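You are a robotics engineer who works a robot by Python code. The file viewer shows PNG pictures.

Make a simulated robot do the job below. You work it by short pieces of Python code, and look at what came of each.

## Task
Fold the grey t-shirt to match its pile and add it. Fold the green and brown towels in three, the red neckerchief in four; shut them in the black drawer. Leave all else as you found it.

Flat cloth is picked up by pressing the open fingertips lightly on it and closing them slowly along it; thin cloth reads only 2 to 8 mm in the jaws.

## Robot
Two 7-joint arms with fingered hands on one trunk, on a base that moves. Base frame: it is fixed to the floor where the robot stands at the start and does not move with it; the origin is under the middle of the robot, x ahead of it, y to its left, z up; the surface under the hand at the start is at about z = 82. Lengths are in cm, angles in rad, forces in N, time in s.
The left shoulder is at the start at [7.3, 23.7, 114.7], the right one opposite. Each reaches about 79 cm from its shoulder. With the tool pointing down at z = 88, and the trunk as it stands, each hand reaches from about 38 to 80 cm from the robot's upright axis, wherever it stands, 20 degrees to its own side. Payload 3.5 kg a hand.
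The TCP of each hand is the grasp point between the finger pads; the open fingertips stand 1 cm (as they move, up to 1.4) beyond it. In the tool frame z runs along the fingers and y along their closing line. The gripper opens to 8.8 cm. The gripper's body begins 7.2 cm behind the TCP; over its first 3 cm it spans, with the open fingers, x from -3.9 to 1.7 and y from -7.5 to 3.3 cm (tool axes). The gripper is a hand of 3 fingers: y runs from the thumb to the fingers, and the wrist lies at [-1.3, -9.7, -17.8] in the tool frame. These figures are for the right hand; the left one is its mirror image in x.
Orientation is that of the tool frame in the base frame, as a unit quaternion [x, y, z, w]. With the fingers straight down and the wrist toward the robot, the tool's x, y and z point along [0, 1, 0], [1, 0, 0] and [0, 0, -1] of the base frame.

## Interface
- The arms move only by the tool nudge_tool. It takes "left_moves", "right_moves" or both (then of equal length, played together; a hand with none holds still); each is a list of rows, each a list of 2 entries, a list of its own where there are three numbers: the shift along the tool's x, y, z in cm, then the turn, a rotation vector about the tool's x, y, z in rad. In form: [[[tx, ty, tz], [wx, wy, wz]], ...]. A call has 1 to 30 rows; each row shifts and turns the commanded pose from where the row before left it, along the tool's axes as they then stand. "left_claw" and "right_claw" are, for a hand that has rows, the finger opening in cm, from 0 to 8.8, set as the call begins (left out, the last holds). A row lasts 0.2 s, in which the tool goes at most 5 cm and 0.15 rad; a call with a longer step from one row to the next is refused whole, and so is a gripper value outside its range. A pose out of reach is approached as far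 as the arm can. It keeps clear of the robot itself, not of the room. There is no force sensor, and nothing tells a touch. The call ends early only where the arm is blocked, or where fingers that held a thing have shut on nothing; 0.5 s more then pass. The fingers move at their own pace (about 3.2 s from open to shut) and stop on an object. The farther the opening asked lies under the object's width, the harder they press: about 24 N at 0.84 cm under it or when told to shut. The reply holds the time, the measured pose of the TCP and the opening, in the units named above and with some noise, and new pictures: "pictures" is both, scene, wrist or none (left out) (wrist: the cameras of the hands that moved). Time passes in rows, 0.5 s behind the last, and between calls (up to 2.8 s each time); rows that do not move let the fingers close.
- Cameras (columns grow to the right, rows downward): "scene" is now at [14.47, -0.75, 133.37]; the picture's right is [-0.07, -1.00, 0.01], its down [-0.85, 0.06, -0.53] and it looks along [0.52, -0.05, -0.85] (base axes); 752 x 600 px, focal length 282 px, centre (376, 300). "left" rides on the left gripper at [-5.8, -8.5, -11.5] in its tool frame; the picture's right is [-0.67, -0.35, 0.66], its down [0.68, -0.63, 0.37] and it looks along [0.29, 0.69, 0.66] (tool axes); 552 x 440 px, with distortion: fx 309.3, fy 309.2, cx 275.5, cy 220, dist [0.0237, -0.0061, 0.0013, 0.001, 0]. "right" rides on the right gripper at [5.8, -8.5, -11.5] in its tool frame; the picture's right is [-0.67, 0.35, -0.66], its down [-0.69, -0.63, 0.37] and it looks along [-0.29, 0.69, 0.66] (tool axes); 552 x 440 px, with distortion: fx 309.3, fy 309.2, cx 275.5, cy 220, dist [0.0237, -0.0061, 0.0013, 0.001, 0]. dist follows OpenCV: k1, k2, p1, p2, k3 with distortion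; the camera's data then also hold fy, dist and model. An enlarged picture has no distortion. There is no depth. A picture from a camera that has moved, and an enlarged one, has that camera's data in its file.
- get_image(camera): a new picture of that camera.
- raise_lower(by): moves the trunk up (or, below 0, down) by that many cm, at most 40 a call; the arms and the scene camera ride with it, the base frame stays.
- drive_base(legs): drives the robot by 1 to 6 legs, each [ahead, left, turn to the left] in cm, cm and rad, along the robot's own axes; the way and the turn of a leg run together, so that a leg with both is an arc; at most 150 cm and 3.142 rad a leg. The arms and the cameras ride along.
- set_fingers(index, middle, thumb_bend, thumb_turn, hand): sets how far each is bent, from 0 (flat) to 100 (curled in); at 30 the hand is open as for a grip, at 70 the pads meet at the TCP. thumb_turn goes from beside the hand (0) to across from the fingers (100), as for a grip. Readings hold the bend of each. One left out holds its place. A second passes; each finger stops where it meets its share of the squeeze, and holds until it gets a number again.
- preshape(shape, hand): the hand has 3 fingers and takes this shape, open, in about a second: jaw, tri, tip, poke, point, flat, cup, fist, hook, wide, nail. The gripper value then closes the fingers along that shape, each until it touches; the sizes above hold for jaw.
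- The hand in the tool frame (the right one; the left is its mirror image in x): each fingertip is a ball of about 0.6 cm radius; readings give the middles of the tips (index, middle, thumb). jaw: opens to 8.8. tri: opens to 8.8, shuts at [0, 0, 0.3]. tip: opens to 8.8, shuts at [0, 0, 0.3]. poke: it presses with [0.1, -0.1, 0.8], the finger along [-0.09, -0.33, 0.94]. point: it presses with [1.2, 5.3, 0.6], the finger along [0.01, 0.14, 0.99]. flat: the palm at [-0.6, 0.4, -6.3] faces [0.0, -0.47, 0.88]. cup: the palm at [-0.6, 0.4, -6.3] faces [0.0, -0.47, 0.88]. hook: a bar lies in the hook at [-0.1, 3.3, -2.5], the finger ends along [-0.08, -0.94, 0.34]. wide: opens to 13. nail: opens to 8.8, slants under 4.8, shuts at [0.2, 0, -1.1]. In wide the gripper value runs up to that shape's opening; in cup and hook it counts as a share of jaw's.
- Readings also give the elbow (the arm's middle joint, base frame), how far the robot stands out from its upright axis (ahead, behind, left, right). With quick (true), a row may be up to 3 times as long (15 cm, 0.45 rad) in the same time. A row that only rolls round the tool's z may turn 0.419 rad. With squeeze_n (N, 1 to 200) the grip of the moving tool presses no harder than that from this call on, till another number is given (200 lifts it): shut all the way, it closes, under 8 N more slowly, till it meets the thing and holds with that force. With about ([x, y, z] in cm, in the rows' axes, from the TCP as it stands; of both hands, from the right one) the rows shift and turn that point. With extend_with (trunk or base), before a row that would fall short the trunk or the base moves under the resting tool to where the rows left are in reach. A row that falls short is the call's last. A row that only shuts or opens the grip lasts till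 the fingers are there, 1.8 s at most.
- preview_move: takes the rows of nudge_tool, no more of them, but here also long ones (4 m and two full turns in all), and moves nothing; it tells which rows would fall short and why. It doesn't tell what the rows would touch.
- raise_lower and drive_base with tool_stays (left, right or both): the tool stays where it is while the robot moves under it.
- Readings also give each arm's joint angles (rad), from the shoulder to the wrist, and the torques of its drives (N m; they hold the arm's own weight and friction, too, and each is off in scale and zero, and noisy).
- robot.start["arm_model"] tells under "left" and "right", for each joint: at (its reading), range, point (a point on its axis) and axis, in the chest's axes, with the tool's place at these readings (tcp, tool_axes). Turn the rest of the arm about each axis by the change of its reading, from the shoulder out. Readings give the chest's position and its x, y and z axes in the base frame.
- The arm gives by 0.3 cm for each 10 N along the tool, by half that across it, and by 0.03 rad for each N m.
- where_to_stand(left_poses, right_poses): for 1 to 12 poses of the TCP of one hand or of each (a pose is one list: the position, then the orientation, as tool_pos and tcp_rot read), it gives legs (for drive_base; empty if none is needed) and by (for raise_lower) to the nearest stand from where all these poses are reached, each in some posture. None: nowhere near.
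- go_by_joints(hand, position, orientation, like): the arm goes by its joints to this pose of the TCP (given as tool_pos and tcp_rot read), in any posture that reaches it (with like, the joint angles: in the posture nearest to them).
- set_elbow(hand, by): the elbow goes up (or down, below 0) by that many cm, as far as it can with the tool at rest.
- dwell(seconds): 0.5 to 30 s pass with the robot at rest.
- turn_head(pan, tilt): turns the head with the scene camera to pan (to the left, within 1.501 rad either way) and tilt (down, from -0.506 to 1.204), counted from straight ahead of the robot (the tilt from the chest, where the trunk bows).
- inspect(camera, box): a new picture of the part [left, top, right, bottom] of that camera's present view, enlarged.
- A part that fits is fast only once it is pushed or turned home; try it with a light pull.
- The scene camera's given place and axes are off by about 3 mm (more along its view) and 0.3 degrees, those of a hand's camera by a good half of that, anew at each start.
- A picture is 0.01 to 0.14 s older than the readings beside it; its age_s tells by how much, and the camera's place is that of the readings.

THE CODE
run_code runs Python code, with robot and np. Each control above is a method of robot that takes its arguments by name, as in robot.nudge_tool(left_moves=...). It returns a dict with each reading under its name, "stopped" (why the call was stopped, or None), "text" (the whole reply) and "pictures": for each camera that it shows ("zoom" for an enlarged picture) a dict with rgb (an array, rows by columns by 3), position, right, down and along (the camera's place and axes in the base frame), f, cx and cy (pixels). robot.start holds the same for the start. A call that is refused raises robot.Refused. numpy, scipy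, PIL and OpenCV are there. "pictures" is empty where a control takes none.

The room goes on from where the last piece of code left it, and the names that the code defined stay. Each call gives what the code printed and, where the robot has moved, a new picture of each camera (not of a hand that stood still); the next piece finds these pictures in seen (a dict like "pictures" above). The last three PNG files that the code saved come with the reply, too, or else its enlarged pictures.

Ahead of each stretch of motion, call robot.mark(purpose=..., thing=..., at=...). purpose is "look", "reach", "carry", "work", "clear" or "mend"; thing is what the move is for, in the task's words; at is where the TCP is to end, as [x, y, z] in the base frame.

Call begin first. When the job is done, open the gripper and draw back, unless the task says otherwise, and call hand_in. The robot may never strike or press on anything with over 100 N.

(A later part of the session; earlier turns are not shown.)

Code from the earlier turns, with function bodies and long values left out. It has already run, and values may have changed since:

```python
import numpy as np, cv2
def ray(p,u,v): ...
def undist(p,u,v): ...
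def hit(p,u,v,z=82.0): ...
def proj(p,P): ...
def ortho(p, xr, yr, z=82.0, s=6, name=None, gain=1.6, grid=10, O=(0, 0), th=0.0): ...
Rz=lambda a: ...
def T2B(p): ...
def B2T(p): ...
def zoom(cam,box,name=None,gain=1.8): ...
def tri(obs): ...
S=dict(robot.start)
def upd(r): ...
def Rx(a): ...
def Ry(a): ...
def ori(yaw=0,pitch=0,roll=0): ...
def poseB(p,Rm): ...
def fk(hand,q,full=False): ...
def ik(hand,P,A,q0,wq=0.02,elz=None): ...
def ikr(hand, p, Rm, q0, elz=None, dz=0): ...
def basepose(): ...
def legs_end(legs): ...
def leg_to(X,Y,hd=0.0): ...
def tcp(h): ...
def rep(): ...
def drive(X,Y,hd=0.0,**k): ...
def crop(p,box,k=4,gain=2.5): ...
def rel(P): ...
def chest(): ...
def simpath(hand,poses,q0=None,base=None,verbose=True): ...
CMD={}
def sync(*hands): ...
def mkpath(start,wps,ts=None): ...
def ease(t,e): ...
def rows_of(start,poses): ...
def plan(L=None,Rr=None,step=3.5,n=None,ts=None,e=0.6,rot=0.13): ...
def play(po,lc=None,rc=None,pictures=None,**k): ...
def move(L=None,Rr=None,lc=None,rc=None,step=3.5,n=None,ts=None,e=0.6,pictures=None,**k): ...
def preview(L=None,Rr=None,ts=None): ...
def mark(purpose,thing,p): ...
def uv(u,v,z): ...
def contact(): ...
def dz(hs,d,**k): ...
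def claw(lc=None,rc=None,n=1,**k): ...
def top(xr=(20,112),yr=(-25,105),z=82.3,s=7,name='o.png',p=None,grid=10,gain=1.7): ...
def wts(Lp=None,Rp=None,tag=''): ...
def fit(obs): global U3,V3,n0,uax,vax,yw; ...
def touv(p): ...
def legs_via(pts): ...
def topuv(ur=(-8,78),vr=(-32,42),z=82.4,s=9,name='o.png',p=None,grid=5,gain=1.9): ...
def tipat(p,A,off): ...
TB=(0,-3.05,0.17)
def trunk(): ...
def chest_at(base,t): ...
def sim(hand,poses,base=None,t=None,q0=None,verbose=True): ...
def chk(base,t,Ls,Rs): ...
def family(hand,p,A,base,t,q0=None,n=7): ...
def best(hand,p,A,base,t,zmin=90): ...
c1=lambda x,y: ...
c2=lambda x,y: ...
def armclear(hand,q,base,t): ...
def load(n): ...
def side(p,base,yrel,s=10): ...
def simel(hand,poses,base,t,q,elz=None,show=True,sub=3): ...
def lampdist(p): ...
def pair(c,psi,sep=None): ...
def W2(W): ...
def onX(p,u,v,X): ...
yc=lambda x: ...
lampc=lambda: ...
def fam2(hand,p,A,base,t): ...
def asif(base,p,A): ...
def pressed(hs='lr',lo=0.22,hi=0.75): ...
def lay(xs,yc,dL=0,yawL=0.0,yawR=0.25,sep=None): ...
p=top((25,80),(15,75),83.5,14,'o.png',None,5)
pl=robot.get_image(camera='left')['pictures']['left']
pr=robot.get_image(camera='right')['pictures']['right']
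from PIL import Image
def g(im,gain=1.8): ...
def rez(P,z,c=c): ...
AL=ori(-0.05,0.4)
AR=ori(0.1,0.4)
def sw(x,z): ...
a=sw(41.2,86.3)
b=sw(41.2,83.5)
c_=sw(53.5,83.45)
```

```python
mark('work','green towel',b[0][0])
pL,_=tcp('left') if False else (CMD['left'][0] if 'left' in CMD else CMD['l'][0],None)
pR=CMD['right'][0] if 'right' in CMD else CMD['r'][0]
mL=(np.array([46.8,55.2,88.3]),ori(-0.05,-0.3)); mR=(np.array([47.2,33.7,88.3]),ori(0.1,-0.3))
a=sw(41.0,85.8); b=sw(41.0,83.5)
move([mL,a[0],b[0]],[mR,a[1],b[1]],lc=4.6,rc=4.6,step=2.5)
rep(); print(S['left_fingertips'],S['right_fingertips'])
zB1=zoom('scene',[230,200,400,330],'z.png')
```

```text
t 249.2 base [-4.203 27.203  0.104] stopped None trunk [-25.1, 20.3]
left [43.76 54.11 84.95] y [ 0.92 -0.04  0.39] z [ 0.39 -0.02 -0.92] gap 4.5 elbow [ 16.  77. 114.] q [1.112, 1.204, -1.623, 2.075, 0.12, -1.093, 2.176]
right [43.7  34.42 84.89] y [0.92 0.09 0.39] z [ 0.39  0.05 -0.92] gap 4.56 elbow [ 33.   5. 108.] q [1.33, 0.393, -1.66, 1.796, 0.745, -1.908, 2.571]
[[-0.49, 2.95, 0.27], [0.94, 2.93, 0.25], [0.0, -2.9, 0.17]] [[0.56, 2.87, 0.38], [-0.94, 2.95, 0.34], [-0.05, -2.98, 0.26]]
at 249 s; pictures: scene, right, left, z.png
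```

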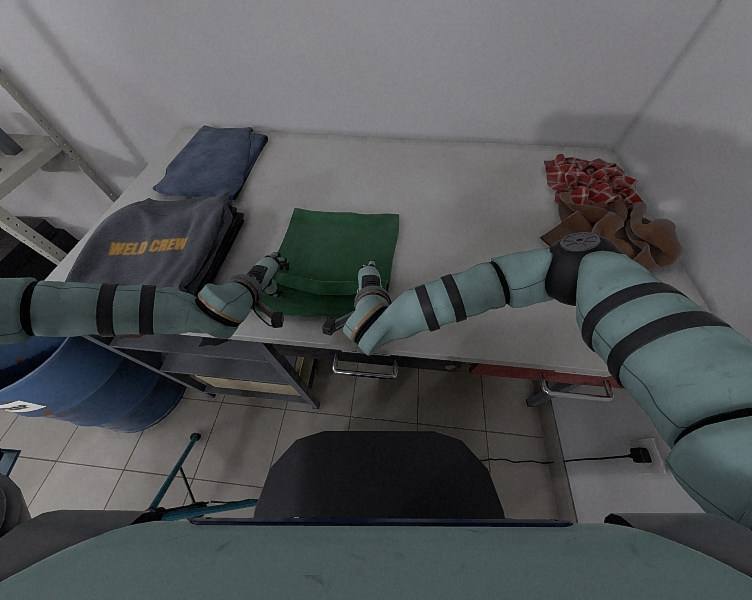

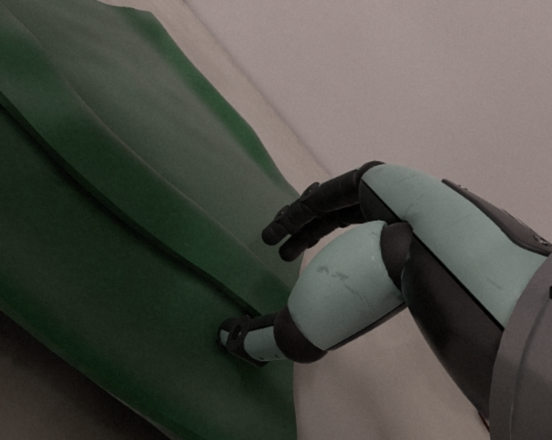

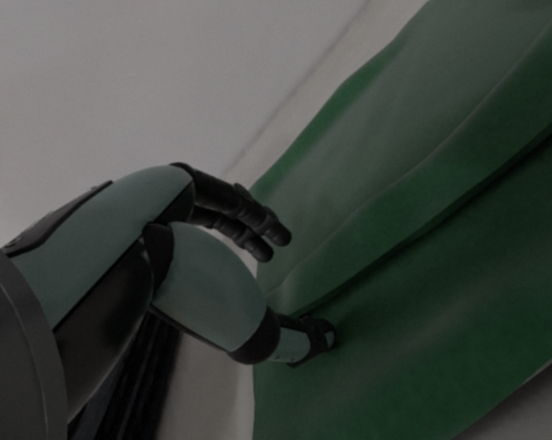

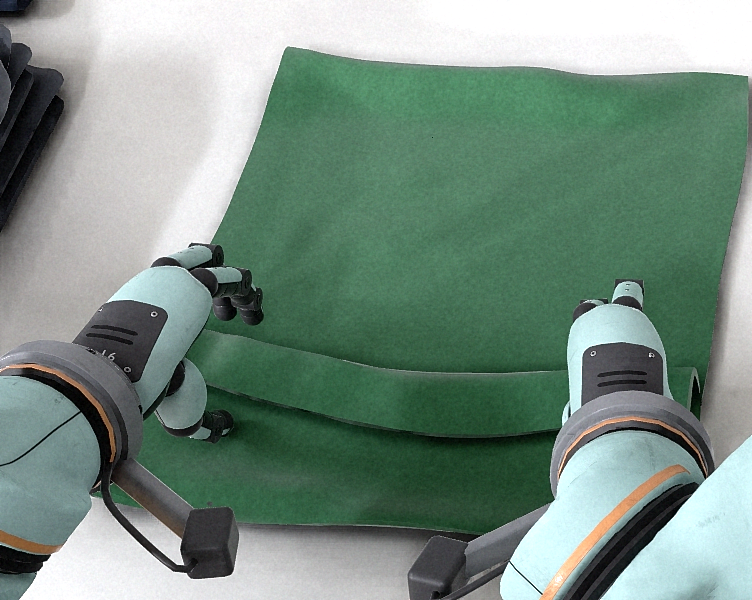

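```python
s1=sw(47.0,83.6); s2=sw(53.0,83.45); s3=sw(56.5,86.0)
mark('work','green towel',s3[0][0])
move([s1[0],s2[0],s3[0]],[s1[1],s2[1],s3[1]],step=1.5)
rep()
p=top((25,80),(15,75),83,14,'o.png',None,5)
```

```text
t 252.9 base [-4.203 27.203  0.104] stopped None trunk [-25.1, 20.3]
left [59.3  54.11 87.43] y [ 0.92 -0.04  0.39] z [ 0.39 -0.02 -0.92] gap 4.5 elbow [ 23.  70. 115.] q [1.37, 0.944, -1.681, 1.489, 0.305, -0.688, 1.958]
right [59.15 34.38 87.4 ] y [0.92 0.09 0.39] z [ 0.39  0.04 -0.92] gap 4.62 elbow [ 34.   7. 113.] q [1.501, 0.382, -1.686, 1.293, 0.688, -1.262, 2.192]
at 253 s; pictures: scene, right, left, o.png
```

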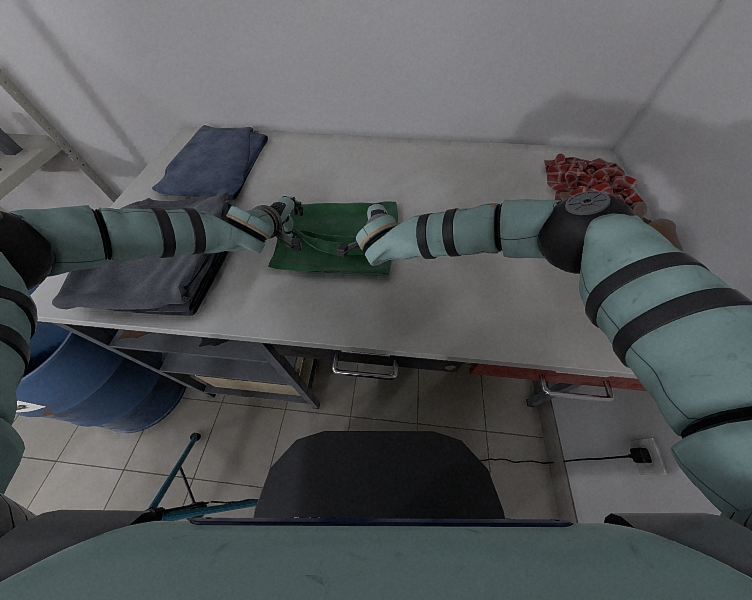

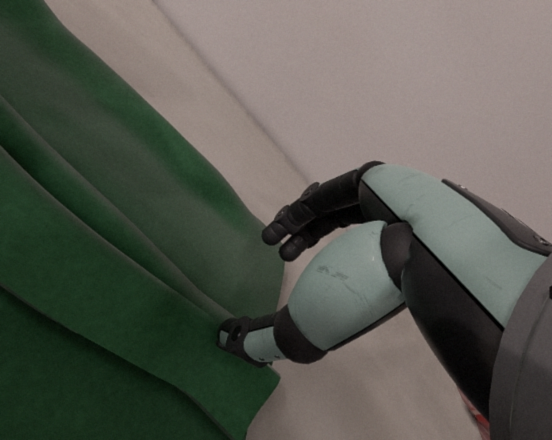

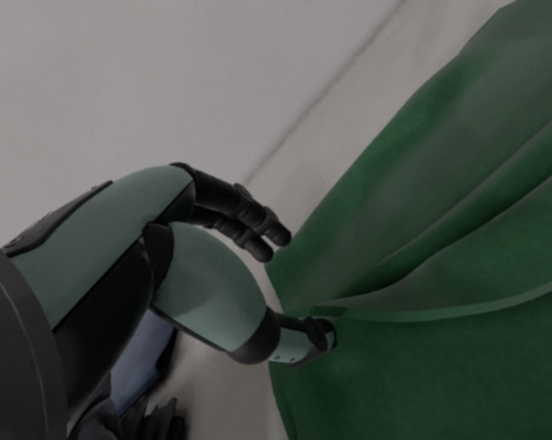

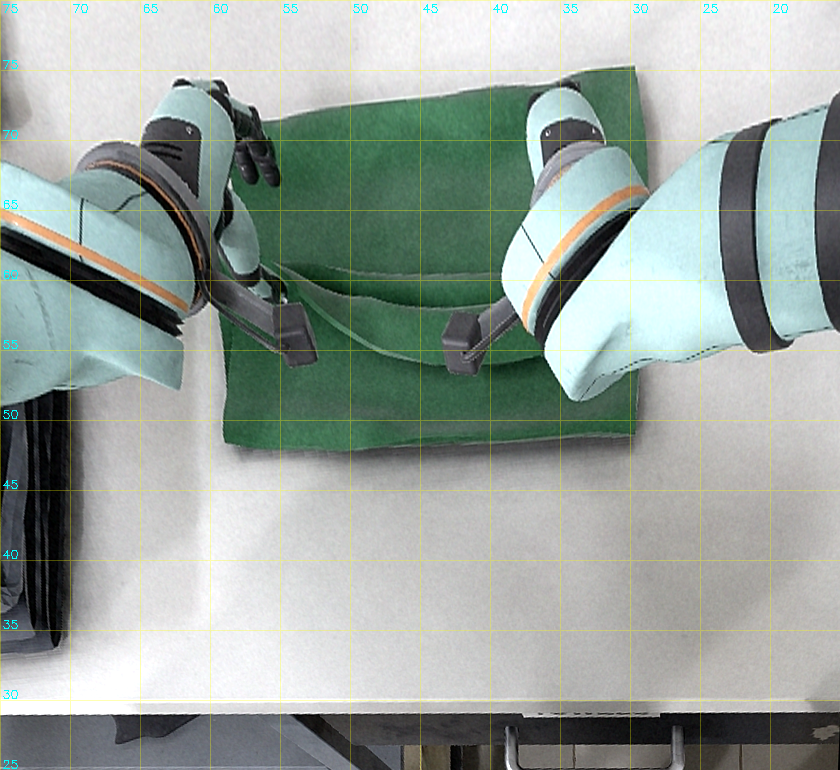

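```python
z1=zoom('scene',[255,190,405,290],'z1.png')
z2=zoom('left',[230,60,552,440],'z2.png',2.5)
z3=zoom('right',[0,60,322,440],'z3.png',2.5)
```

```text
at 253 s; pictures: z1.png, z2.png, z3.png
```

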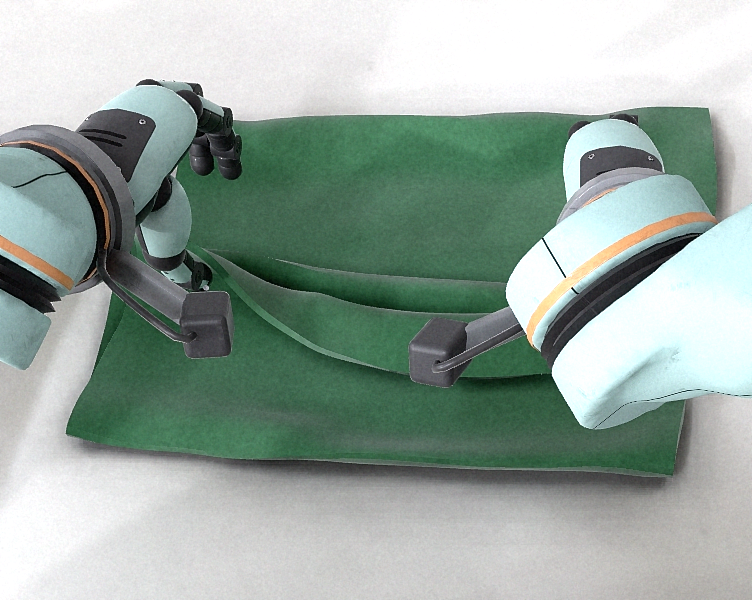

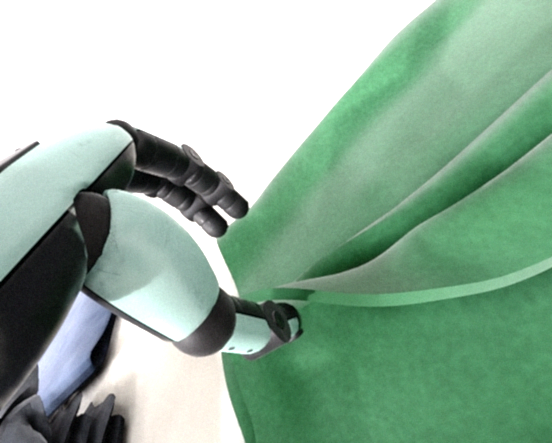

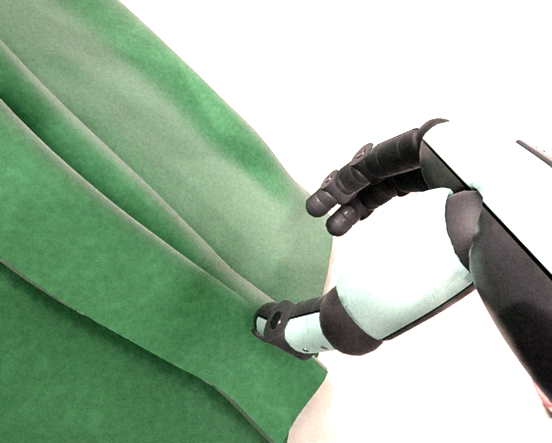

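```python
m1=sw(53.2,85.8); m2=sw(52.7,83.45); m3=sw(40.0,83.45); m4=sw(40.2,84.15)
mark('mend','green towel',m4[0][0])
move([m1[0],m2[0]],[m1[1],m2[1]],step=1.6)
contact()
move([m3[0],m4[0]],[m3[1],m4[1]],step=1.6)
rep(); contact()
p=top((25,80),(15,75),83,14,'o.png',None,5)
```

```text
left dz [-0.02 -0.11  0.06] z 84.85 gap 4.5 tips [[-0.49, 2.95, 0.27], [0.94, 2.93, 0.25], [0.03, -2.92, 0.27]] tq [15.29, 4.34, 5.94, -0.47, -0.12, -0.15, -0.04]
right dz [-0.03 -0.09  0.07] z 84.86 gap 4.62 tips [[0.56, 2.87, 0.38], [-0.94, 2.95, 0.34], [-0.05, -2.98, 0.26]] tq [17.84, 1.86, 7.03, -0.34, -0.28, -0.23, -0.04]
t 257.8 base [-4.203 27.203  0.104] stopped None trunk [-25.1, 20.3]
left [42.96 54.13 85.56] y [ 0.92 -0.04  0.39] z [ 0.39 -0.02 -0.92] gap 4.56 elbow [ 15.  77. 114.] q [1.098, 1.23, -1.604, 2.119, 0.133, -1.114, 2.166]
right [42.91 34.41 85.53] y [0.92 0.09 0.39] z [ 0.39  0.04 -0.92] gap 4.62 elbow [ 33.   5. 108.] q [1.335, 0.394, -1.653, 1.833, 0.78, -1.958, 2.594]
left dz [ 0.02 -0.04  0.07] z 85.56 gap 4.56 tips [[-0.49, 2.95, 0.27], [0.94, 2.93, 0.25], [0.03, -2.92, 0.27]] tq [11.55, 4.33, 5.28, 0.61, -0.37, -0.26, 0.02]
right dz [-0.02 -0.07  0.04] z 85.53 gap 4.62 tips [[0.56, 2.87, 0.38], [-0.94, 2.95, 0.34], [-0.05, -2.98, 0.26]] tq [16.11, 1.83, 7.67, 0.98, -0.37, -0.39, -0.02]
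at 258 s; pictures: scene, right, left, o.png
```

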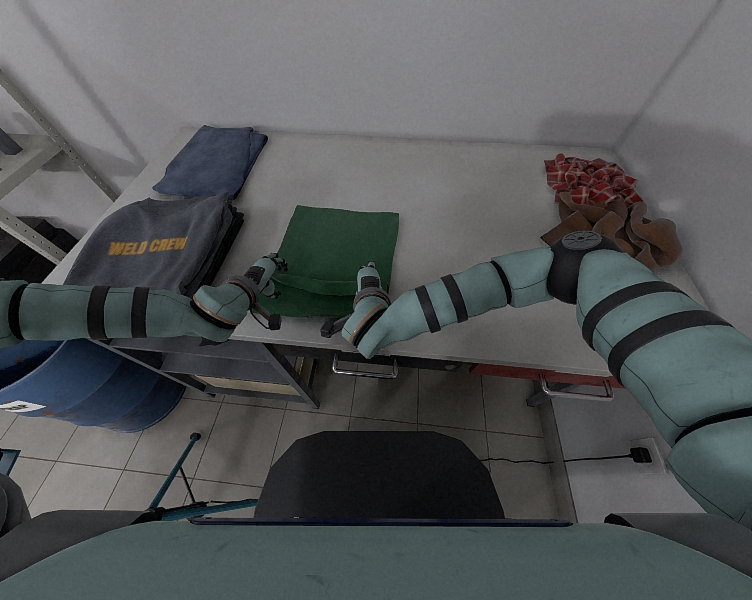

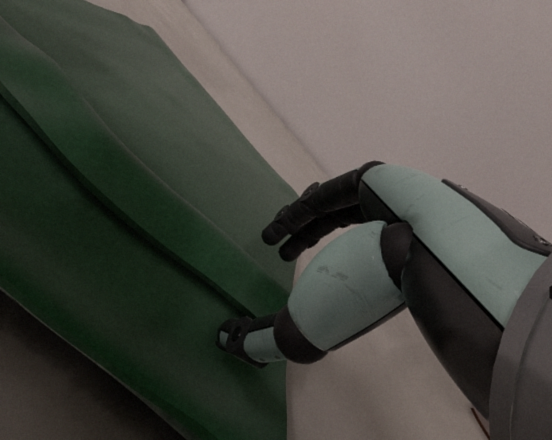

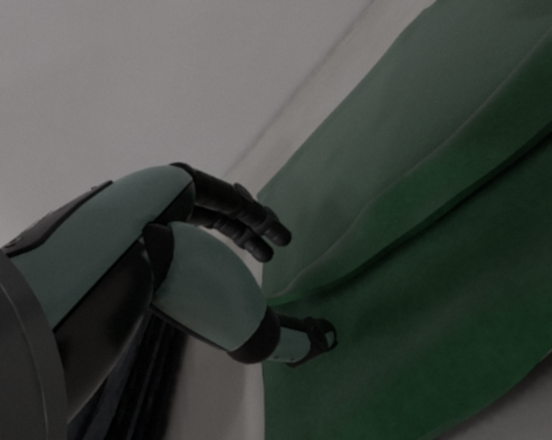

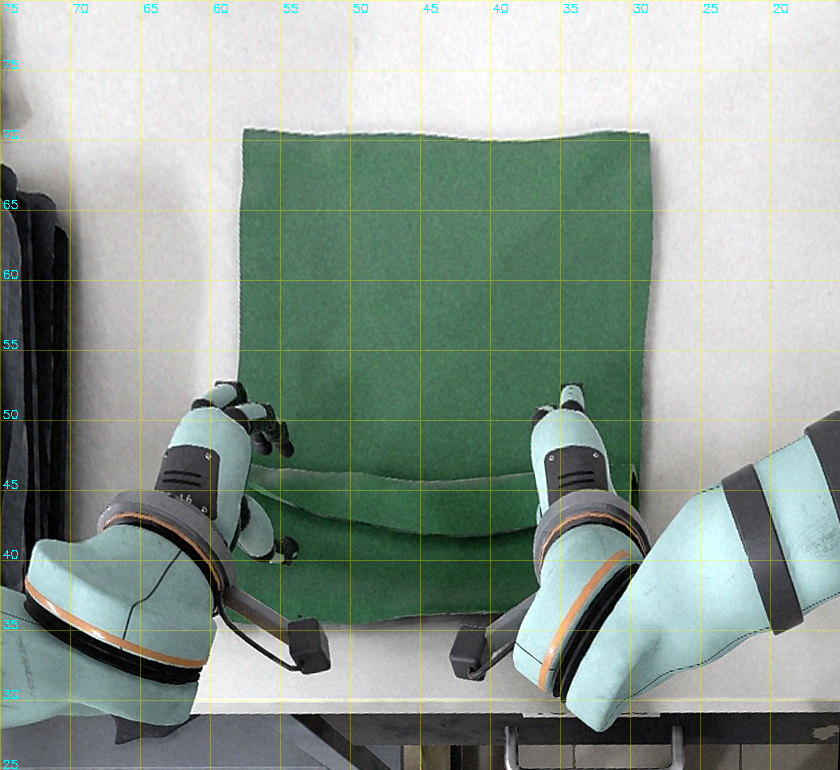

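```python
zl=zoom('left',[240,100,552,400],'z2.png',3.0)
zr=zoom('right',[0,80,312,380],'z3.png',3.0)
zs=zoom('scene',[245,255,405,335],'z1.png',2.2)
for q in (zl,zr,zs): print(B2T(q['position']).round(1), q['rgb'].shape)
```

```text
[30.3 48.9 92.9] (443, 552, 3)
[30.1 39.  92.9] (443, 552, 3)
[  8.4  28.6 136.8] (600, 752, 3)
at 258 s; pictures: z2.png, z3.png, z1.png
```

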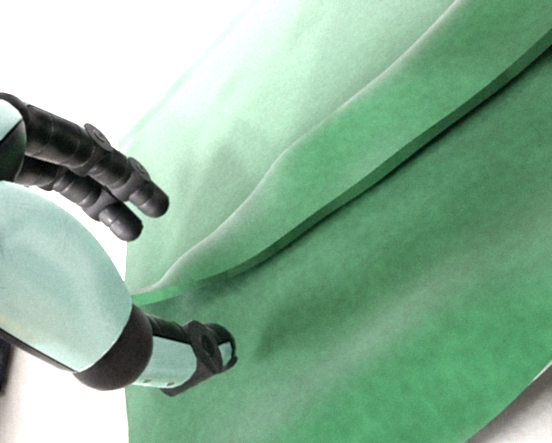

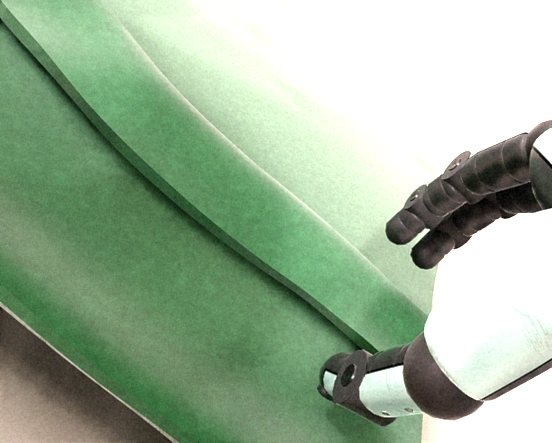

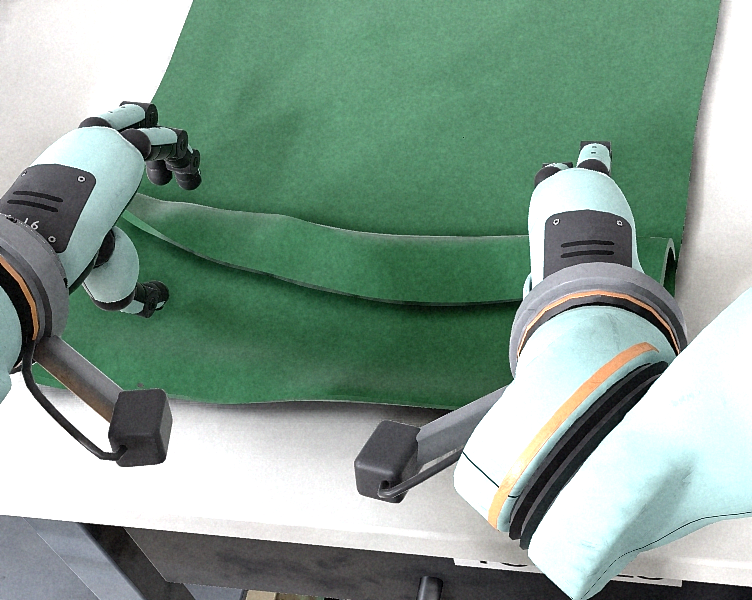

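```python
def proj(p,P):
    d=np.asarray(P,float)-np.array(p['position']); z=d@np.array(p['along'])
    return np.stack([p['cx']+p['f']*(d@np.array(p['right']))/z, p['cy']+p['f']*(d@np.array(p['down']))/z],-1)
def polyd(q,pts):
    pts=np.array(pts,float); best=1e9
    for a,b in zip(pts[:-1],pts[1:]):
        t=np.clip((q-a)@(b-a)/((b-a)@(b-a)),0,1); best=min(best,np.linalg.norm(a+t*(b-a)-q))
    return best
def curve3d(pA,ptsA,pB,ptsB,zr=(81,90)):
    out=[]
    for u,v in ptsA:
        zs_=np.arange(zr[0],zr[1],0.05); ds=[polyd(proj(pB,hit(pA,u,v,z)),ptsB) for z in zs_]
        i=int(np.argmin(ds)); out.append(B2T(hit(pA,u,v,zs_[i])).round(2).tolist()+[round(ds[i],1)])
    return out
edgeS=[(125,215),(160,238),(200,256),(250,272),(310,288),(380,301),(440,304),(520,300),(560,297)]
rollS=[(140,194),(200,206),(290,215),(350,230),(420,236),(520,237),(670,238)]
print('edge L',curve3d(zl,[(170,288),(230,268),(300,225),(400,152),(500,75)],zs,edgeS))
print('edge R',curve3d(zr,[(30,30),(120,138),(200,210),(280,272),(350,328)],zs,edgeS))
print('roll L',curve3d(zl,[(165,272),(230,215),(285,152),(380,75),(450,8)],zs,rollS))
print('roll R',curve3d(zr,[(130,35),(180,93),(260,170),(350,243),(420,312)],zs,rollS))
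foldS=[(20,386),(110,395),(200,403),(300,402),(400,405),(445,409)]
print('fold',curve3d(zl,[(480,430),(545,372)],zs,foldS),curve3d(zr,[(10,312),(80,368),(160,432)],zs,foldS))
```

```text
edge L [[43.88, 55.26, 84.15, np.float64(0.1)], [43.21, 53.04, 83.5, np.float64(0.2)], [42.46, 50.26, 83.45, np.float64(0.0)], [41.63, 46.79, 83.65, np.float64(0.3)], [41.33, 43.82, 83.6, np.float64(0.2)]]
edge R [[40.93, 46.15, 84.75, np.float64(0.1)], [40.8, 42.94, 84.4, np.float64(0.2)], [40.83, 40.25, 84.5, np.float64(0.2)], [41.21, 37.49, 84.6, np.float64(0.2)], [41.86, 34.61, 84.45, np.float64(0.4)]]
roll L [[46.53, 56.01, 83.2, np.float64(0.1)], [46.12, 52.19, 83.25, np.float64(0.0)], [45.65, 48.94, 83.85, np.float64(0.0)], [45.11, 44.96, 83.75, np.float64(0.2)], [45.11, 42.1, 83.75, np.float64(0.2)]]
roll R [[44.85, 46.21, 84.4, np.float64(0.0)], [44.72, 43.86, 84.3, np.float64(0.4)], [44.87, 40.26, 84.35, np.float64(0.3)], [44.81, 36.19, 84.95, np.float64(0.2)], [45.3, 32.2, 84.8, np.float64(0.1)]]
fold [[36.42, 50.36, 81.0, np.float64(0.3)], [36.63, 48.55, 81.0, np.float64(0.3)]] [[34.52, 40.28, 86.15, np.float64(0.0)], [34.47, 39.13, 86.25, np.float64(0.0)], [33.15, 38.1, 88.3, np.float64(6.1)]]
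at 258 s; pictures: none, as the robot has not moved
```

```python
def sw2(xl,zl_,xr,zr_,yl=55.2,yr=34.2): return (tipat([xl,yl,zl_],AL,TB),AL),(tipat([xr,yr,zr_],AR,TB),AR)
W=[sw2(42.4,83.9,41.3,83.85),sw2(43.7,83.9,42.3,83.8),sw2(44.7,84.6,43.3,84.8)]
mark('mend','green towel',W[-1][0][0])
move([w[0] for w in W],[w[1] for w in W],step=0.8)
rep()
zl=zoom('left',[240,100,552,400],'z2.png',3.0)
zr=zoom('right',[0,80,312,380],'z3.png',3.0)
zs=zoom('scene',[245,255,405,335],'z1.png',2.2)
```

```text
t 260.0 base [-4.203 27.203  0.104] stopped None trunk [-25.1, 20.3]
left [47.49 54.96 85.97] y [ 0.92 -0.04  0.39] z [ 0.39 -0.02 -0.92] gap 4.56 elbow [ 17.  76. 114.] q [1.18, 1.183, -1.618, 1.963, 0.168, -0.979, 2.115]
right [45.98 34.44 86.16] y [0.92 0.09 0.39] z [ 0.39  0.04 -0.92] gap 4.59 elbow [ 34.   5. 110.] q [1.393, 0.414, -1.663, 1.763, 0.766, -1.824, 2.529]
at 260 s; pictures: scene, right, left, z2.png, z3.png, z1.png
```

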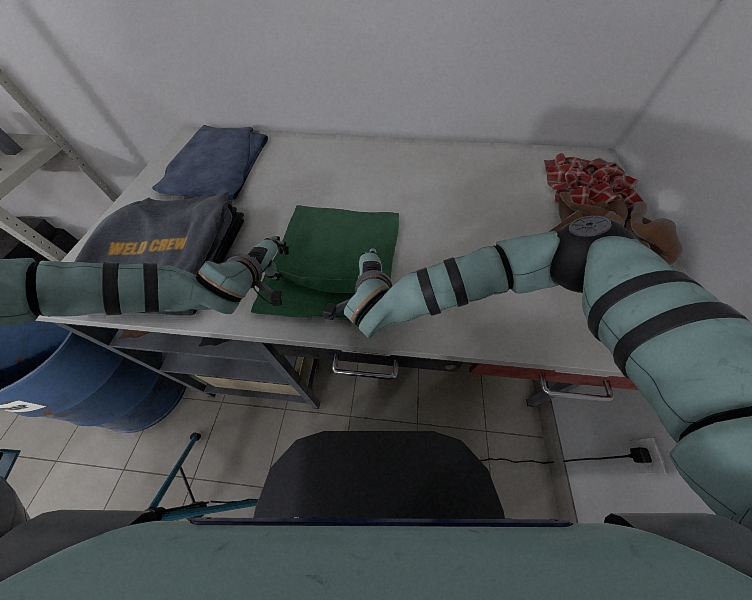

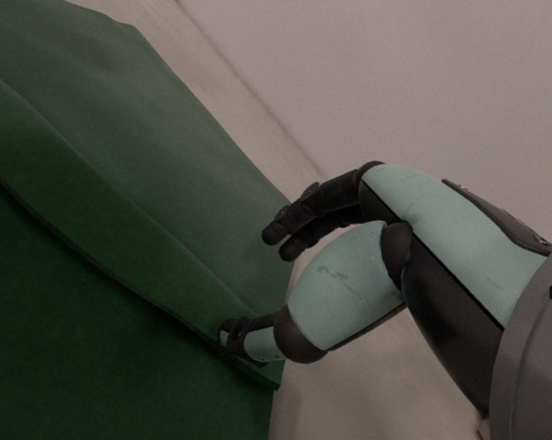

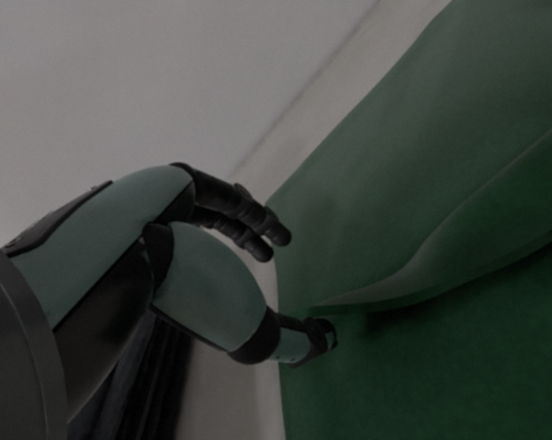

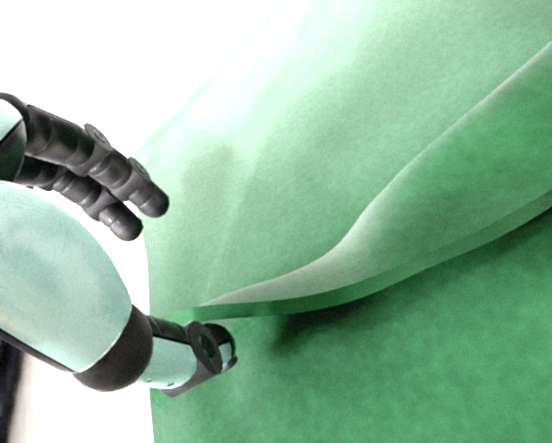

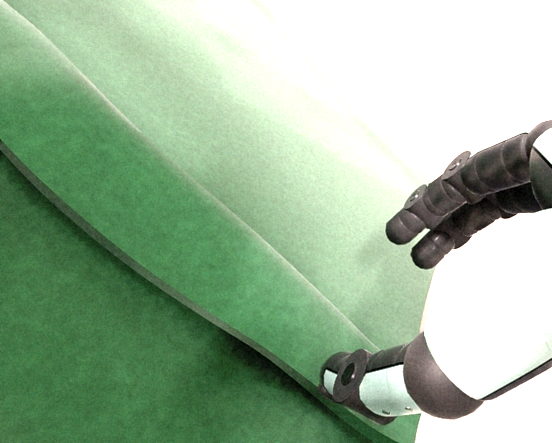

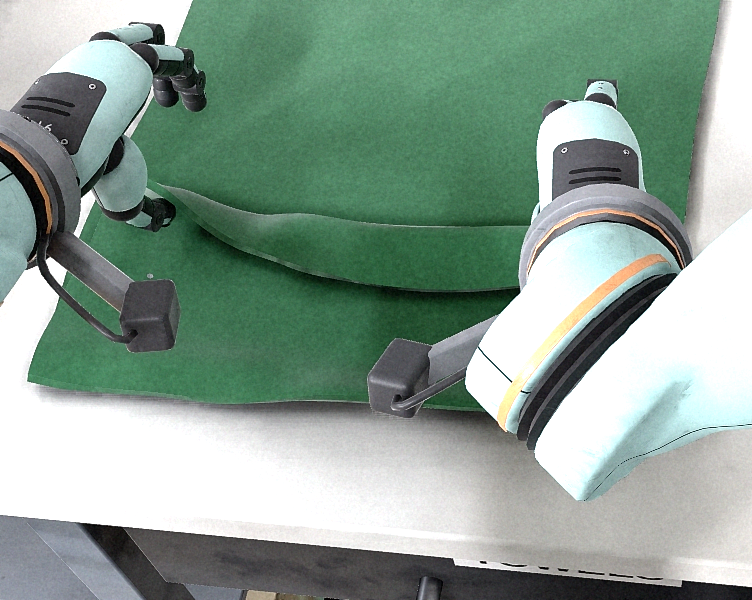

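```python
def tl(x,y,z,A=None):
    A=AL if A is None else A
    return (tipat([x,y,z],A,TB),A)
def tr(x,y,z,A=None):
    A=AR if A is None else A
    return (tipat([x,y,z],A,TB),A)
WL=[tl(46.5,54.3,84.7),tl(48.3,52.3,84.4),tl(48.6,49.0,84.3)]
WR=[tr(42.6,33.8,84.9),tr(41.9,33.3,84.3),tr(42.0,33.0,83.85)]
mark('mend','green towel',WL[-1][0])
move(WL,WR,step=1.0)
rep()
zl=zoom('left',[240,100,552,400],'z2.png',3.0)
zr=zoom('right',[0,80,312,380],'z3.png',3.0)
zs=zoom('scene',[245,245,405,325],'z1.png',2.2)
```

```text
t 262.9 base [-4.203 27.203  0.104] stopped None trunk [-25.1, 20.3]
left [51.4  48.8  85.69] y [ 0.92 -0.04  0.39] z [ 0.39 -0.02 -0.92] gap 4.56 elbow [ 21.  72. 112.] q [1.239, 0.969, -1.597, 1.824, 0.3, -1.065, 2.08]
right [44.71 33.2  85.24] y [0.92 0.09 0.39] z [ 0.39  0.04 -0.92] gap 4.59 elbow [ 33.   4. 109.] q [1.353, 0.436, -1.672, 1.815, 0.744, -1.869, 2.56]
at 263 s; pictures: scene, right, left, z2.png, z3.png, z1.png
```

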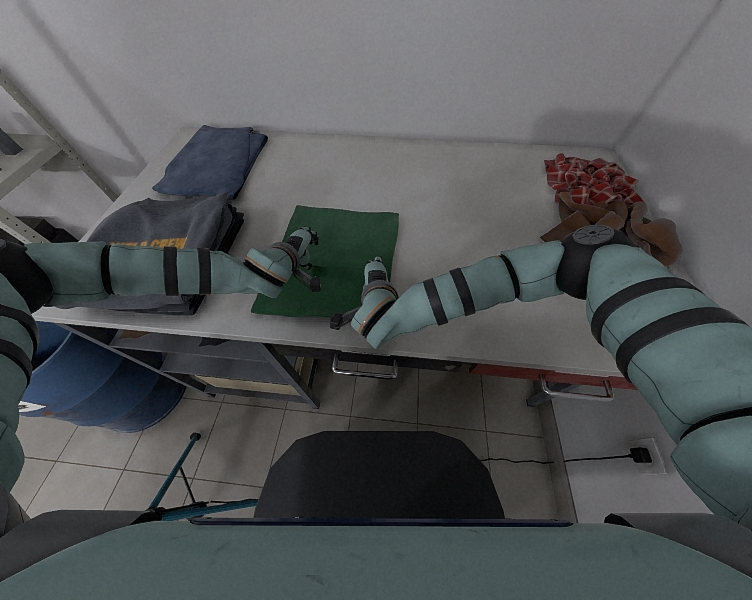

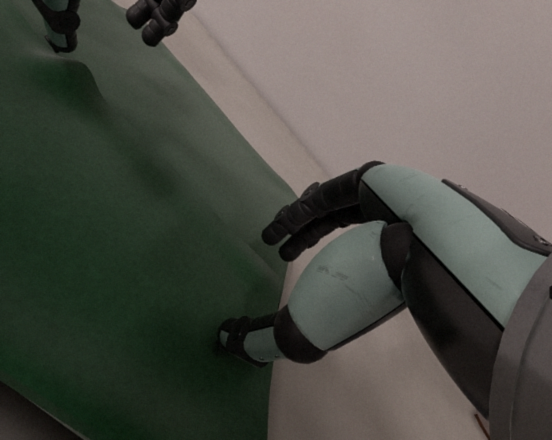

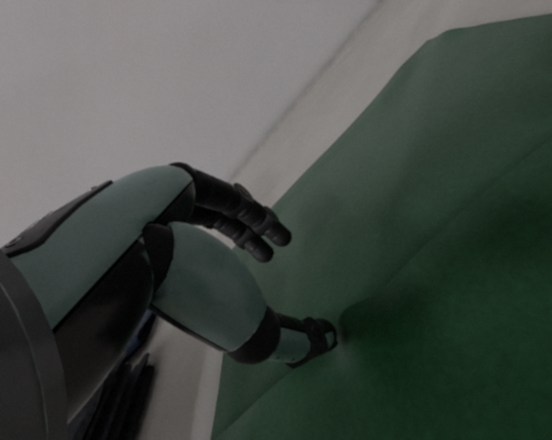

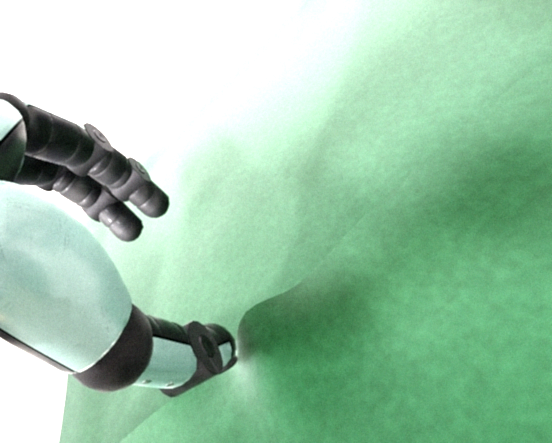

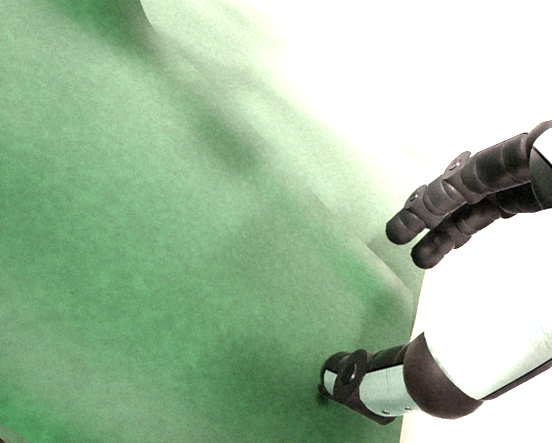

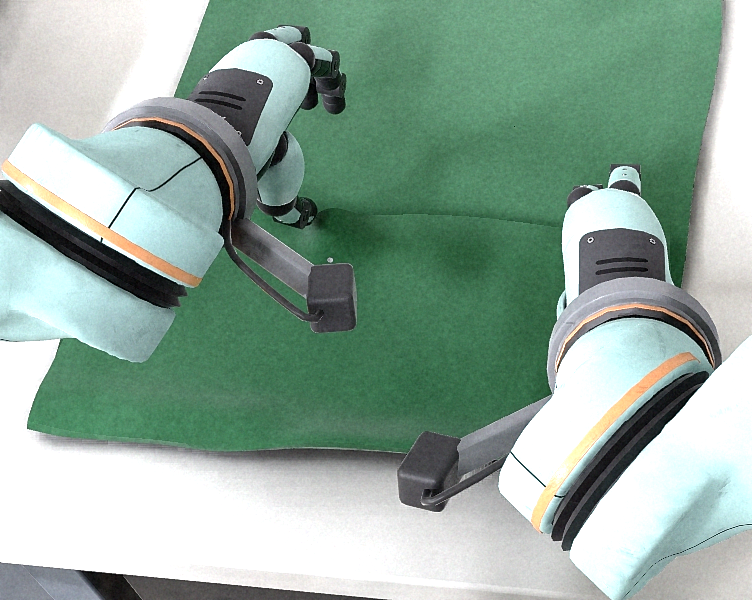

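```python
p=top((25,80),(15,75),82.7,14,'o.png',None,5)
print(wts.__doc__)
A0L=ori(-0.05,0); A0R=ori(0.1,0)
Lp=[([57,52,89],ori(-0.05,.25)),([68.2,54.6,86],A0L),([68.2,54.6,82.9],A0L),([62,54.8,96],ori(-.05,.2)),([52,55,100],ori(-.05,.45)),([38,55.5,86],ori(-.05,.7))]
Rp=[([54,32.5,89],ori(0.1,.25)),([68.2,31.8,86],A0R),([68.2,31.8,82.9],A0R),([62,32,96],ori(.1,.2)),([52,32.2,100],ori(.1,.45)),([38,32.7,86],ori(.1,.7))]
preview(Lp,Rp)
```

```text
None
left hand would fall short: row 6, 7 (row 6: the arm is stretched; short by 0.9 cm and 0.017 rad; another posture of the arm reaches the last pose; with extend_with the robot looks for a place from which the rows are in reach)
right hand would fall short: row 7, 8 (row 7: the arm is stretched; short by 1.2 cm and 0.017 rad; another posture of the arm reaches the last pose; with extend_with the robot looks for a place from which the rows are in reach)
left fingertips at the last pose, as now bent (base frame): [[59.3, 33.5, 87.7], [59.9, 34.7, 87.8], [55.5, 36.0, 84.1]]
right fingertips at the last pose, as now bent (base frame): [[50.5, 13.9, 87.7], [50.0, 12.6, 87.7], [46.0, 14.9, 84.0]]
at 263 s; pictures: scene, o.png
```

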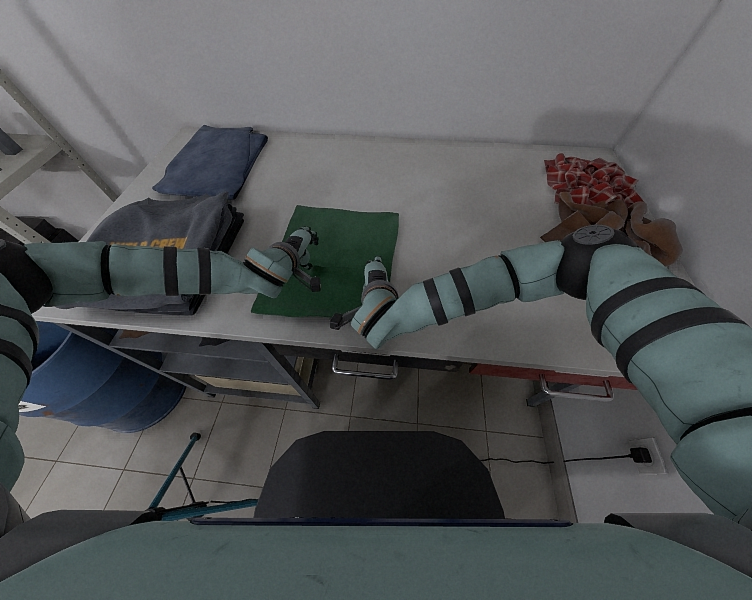

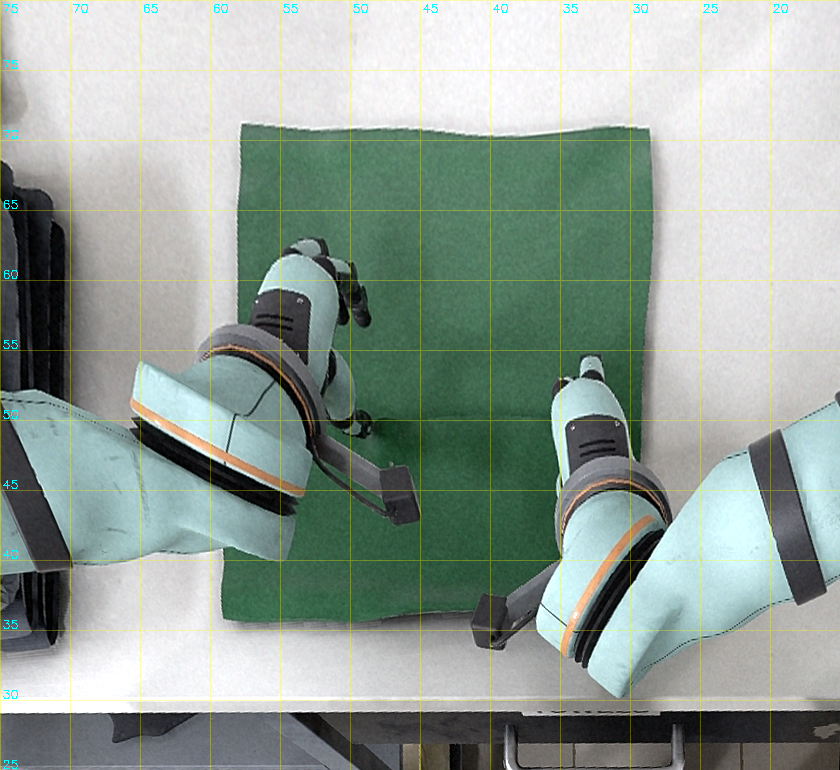

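```python
nb=(1.0,28.0,0.1)
preview([asif(nb,np.array(p_,float),A_) for p_,A_ in Lp],[asif(nb,np.array(p_,float),A_) for p_,A_ in Rp])
```

```text
every row is in reach
left fingertips at the last pose, as now bent (base frame): [[54.1, 35.0, 87.7], [54.8, 36.3, 87.7], [50.4, 37.5, 84.1]]
right fingertips at the last pose, as now bent (base frame): [[45.4, 15.5, 87.7], [45.0, 14.2, 87.7], [40.9, 16.4, 83.9]]
at 263 s; pictures: scene
```

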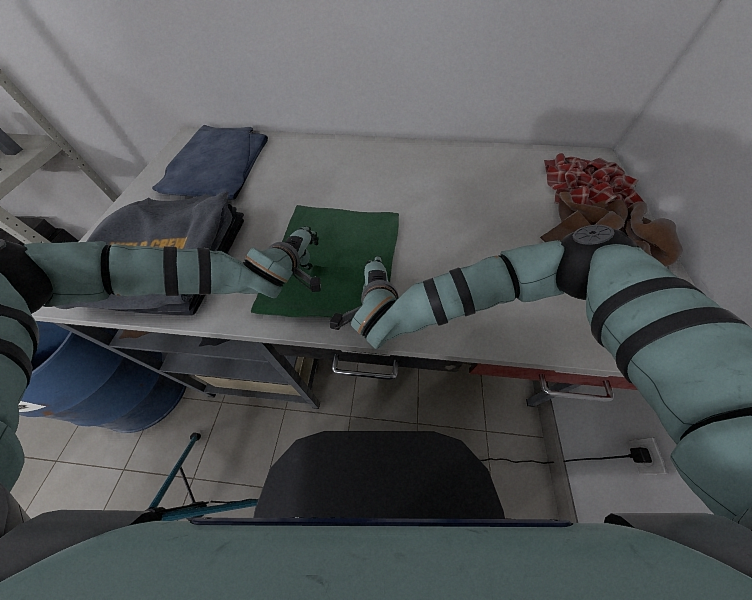

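```python
mark('reach','green towel',[68.2,54.6,86])
move([([52,49.5,88.5],ori(-.05,.35)),([58,52.5,89],ori(-.05,.15)),([63,53.8,87],A0L)],
     [([45.5,33,88.2],ori(.1,.35)),([55,31.8,89],ori(.1,.15)),([63,31,87],A0R)],lc=2.8,rc=2.8,step=3.0)
drive(1.0,28.0,0.1); sync(); rep()
zl=zoom('left',[60,60,452,372],'z2.png',2.4)
zr=zoom('right',[100,60,492,372],'z3.png',2.4)
p=top((25,80),(15,75),82.7,14,'o.png',None,5)
print(S['left_fingertips'],S['right_fingertips'])
```

```text
t 267.3 base [ 1.563 27.861  0.101] stopped None trunk [-25.1, 20.3]
left [68.54 54.33 86.96] y [ 1.   -0.05 -0.  ] z [-0. -0. -1.] gap 2.67 elbow [ 33.  63. 117.] q [1.567, 0.682, -1.852, 0.946, 1.689, -0.597, 0.792]
right [68.36 31.57 86.93] y [ 1.   0.1 -0. ] z [-0.  0. -1.] gap 2.64 elbow [ 39.   9. 113.] q [1.499, 0.342, -1.491, 0.869, 1.279, -1.059, 1.395]
[[-0.44, 2.03, 0.39], [0.83, 1.99, 0.36], [-0.04, -2.03, 0.15]] [[0.56, 2.02, 0.31], [-0.85, 2.04, 0.27], [0.05, -2.16, 0.37]]
at 267 s; pictures: scene, right, left, z2.png, z3.png, o.png
```

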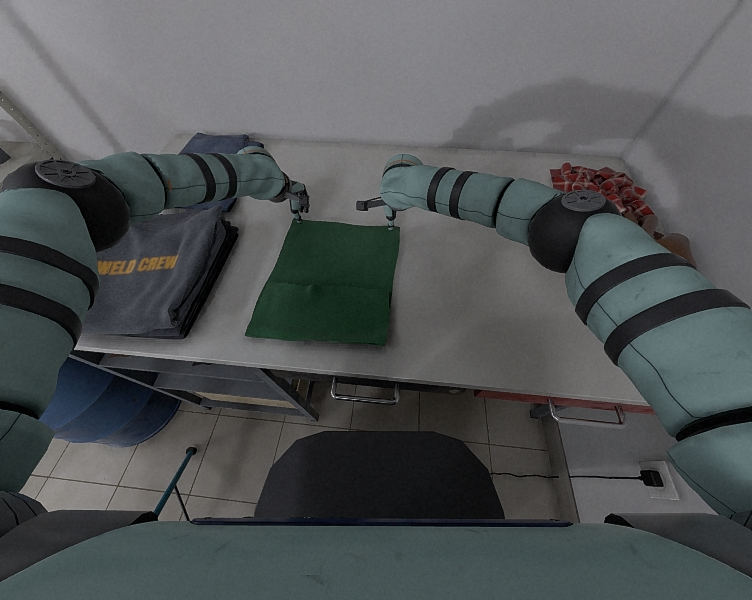

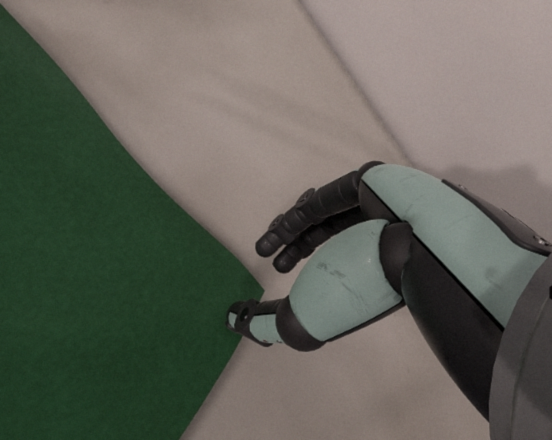

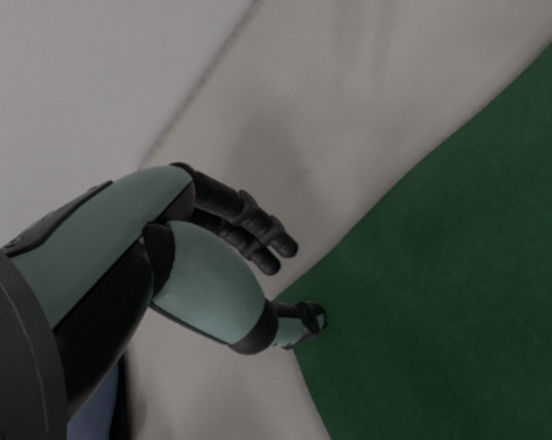

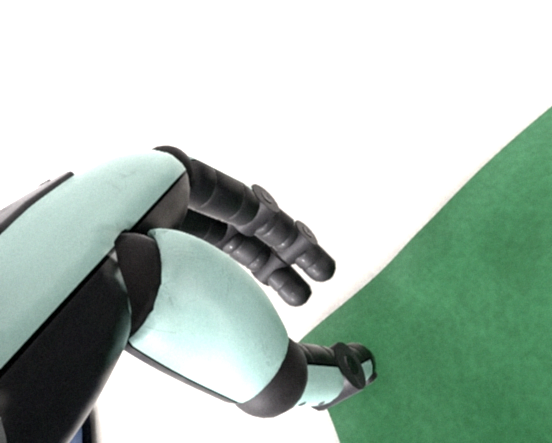

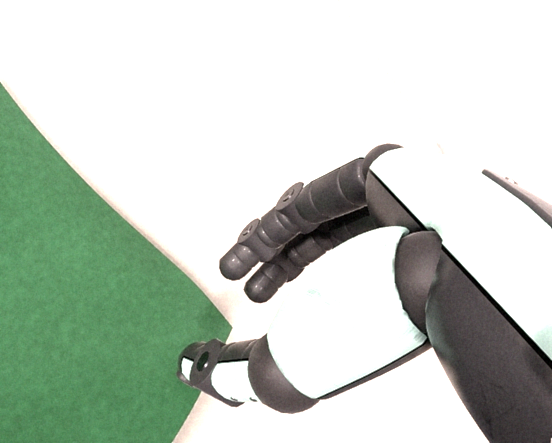

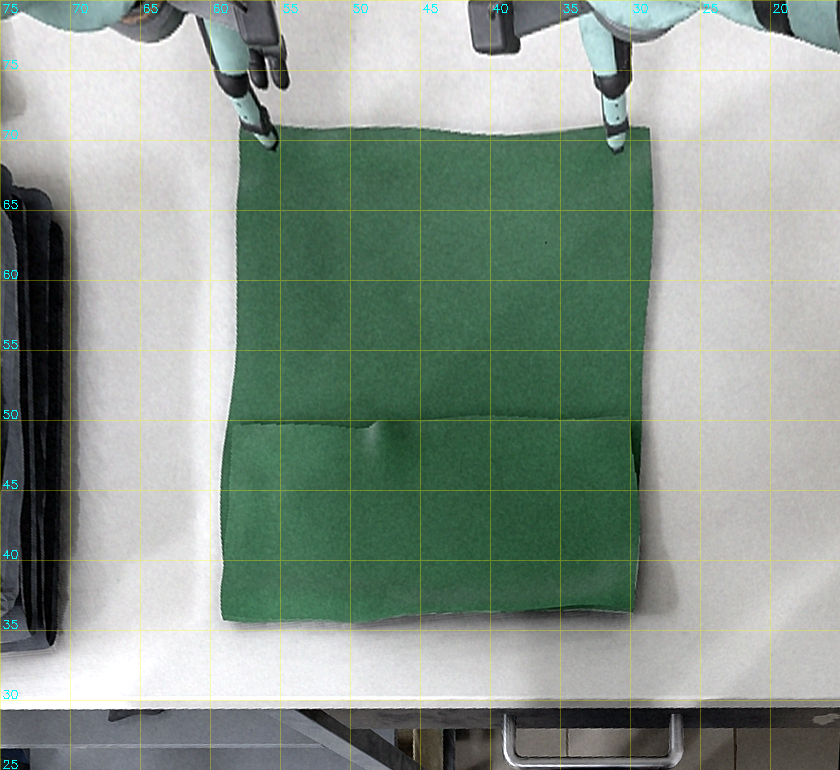

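```python
c=B2T(p['position'])
for z in (82.4,83,83.6):
    print(z,'R',[B2T(hit(zr,u,v,z))[:2].round(1).tolist() for u,v in [(232,326),(200,288),(150,242),(100,197)]],'scene',[rez([x,y,82.7],z,c)[:2].round(1).tolist() for x,y in [(70.9,28.6),(71.0,31.5),(70.6,35)]])
    print('     L',[B2T(hit(zl,u,v,z))[:2].round(1).tolist() for u,v in [(302,338),(345,303),(385,270),(450,198)]],'scene',[rez([x,y,82.7],z,c)[:2].round(1).tolist() for x,y in [(71.1,57.9),(70.95,54.5),(70.8,52)]])
```

```text
82.4 R [[71.5, 29.0], [71.7, 31.5], [71.4, 34.6], [71.0, 37.5]] scene [[71.2, 28.6], [71.3, 31.5], [70.9, 35.0]]
     L [[71.6, 58.3], [71.3, 55.4], [71.0, 52.9], [71.3, 48.7]] scene [[71.4, 58.1], [71.3, 54.6], [71.1, 52.1]]
83 R [[71.1, 29.3], [71.2, 31.7], [70.9, 34.7], [70.6, 37.5]] scene [[70.6, 28.6], [70.7, 31.5], [70.3, 35.0]]
     L [[71.2, 57.9], [70.9, 55.1], [70.6, 52.8], [70.9, 48.7]] scene [[70.8, 57.7], [70.6, 54.4], [70.5, 51.9]]
83.6 R [[70.6, 29.6], [70.8, 31.8], [70.5, 34.8], [70.2, 37.4]] scene [[70.0, 28.6], [70.1, 31.5], [69.7, 34.9]]
     L [[70.7, 57.6], [70.4, 54.9], [70.2, 52.6], [70.5, 48.7]] scene [[70.1, 57.4], [70.0, 54.1], [69.9, 51.6]]
at 267 s; pictures: none, as the robot has not moved
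```

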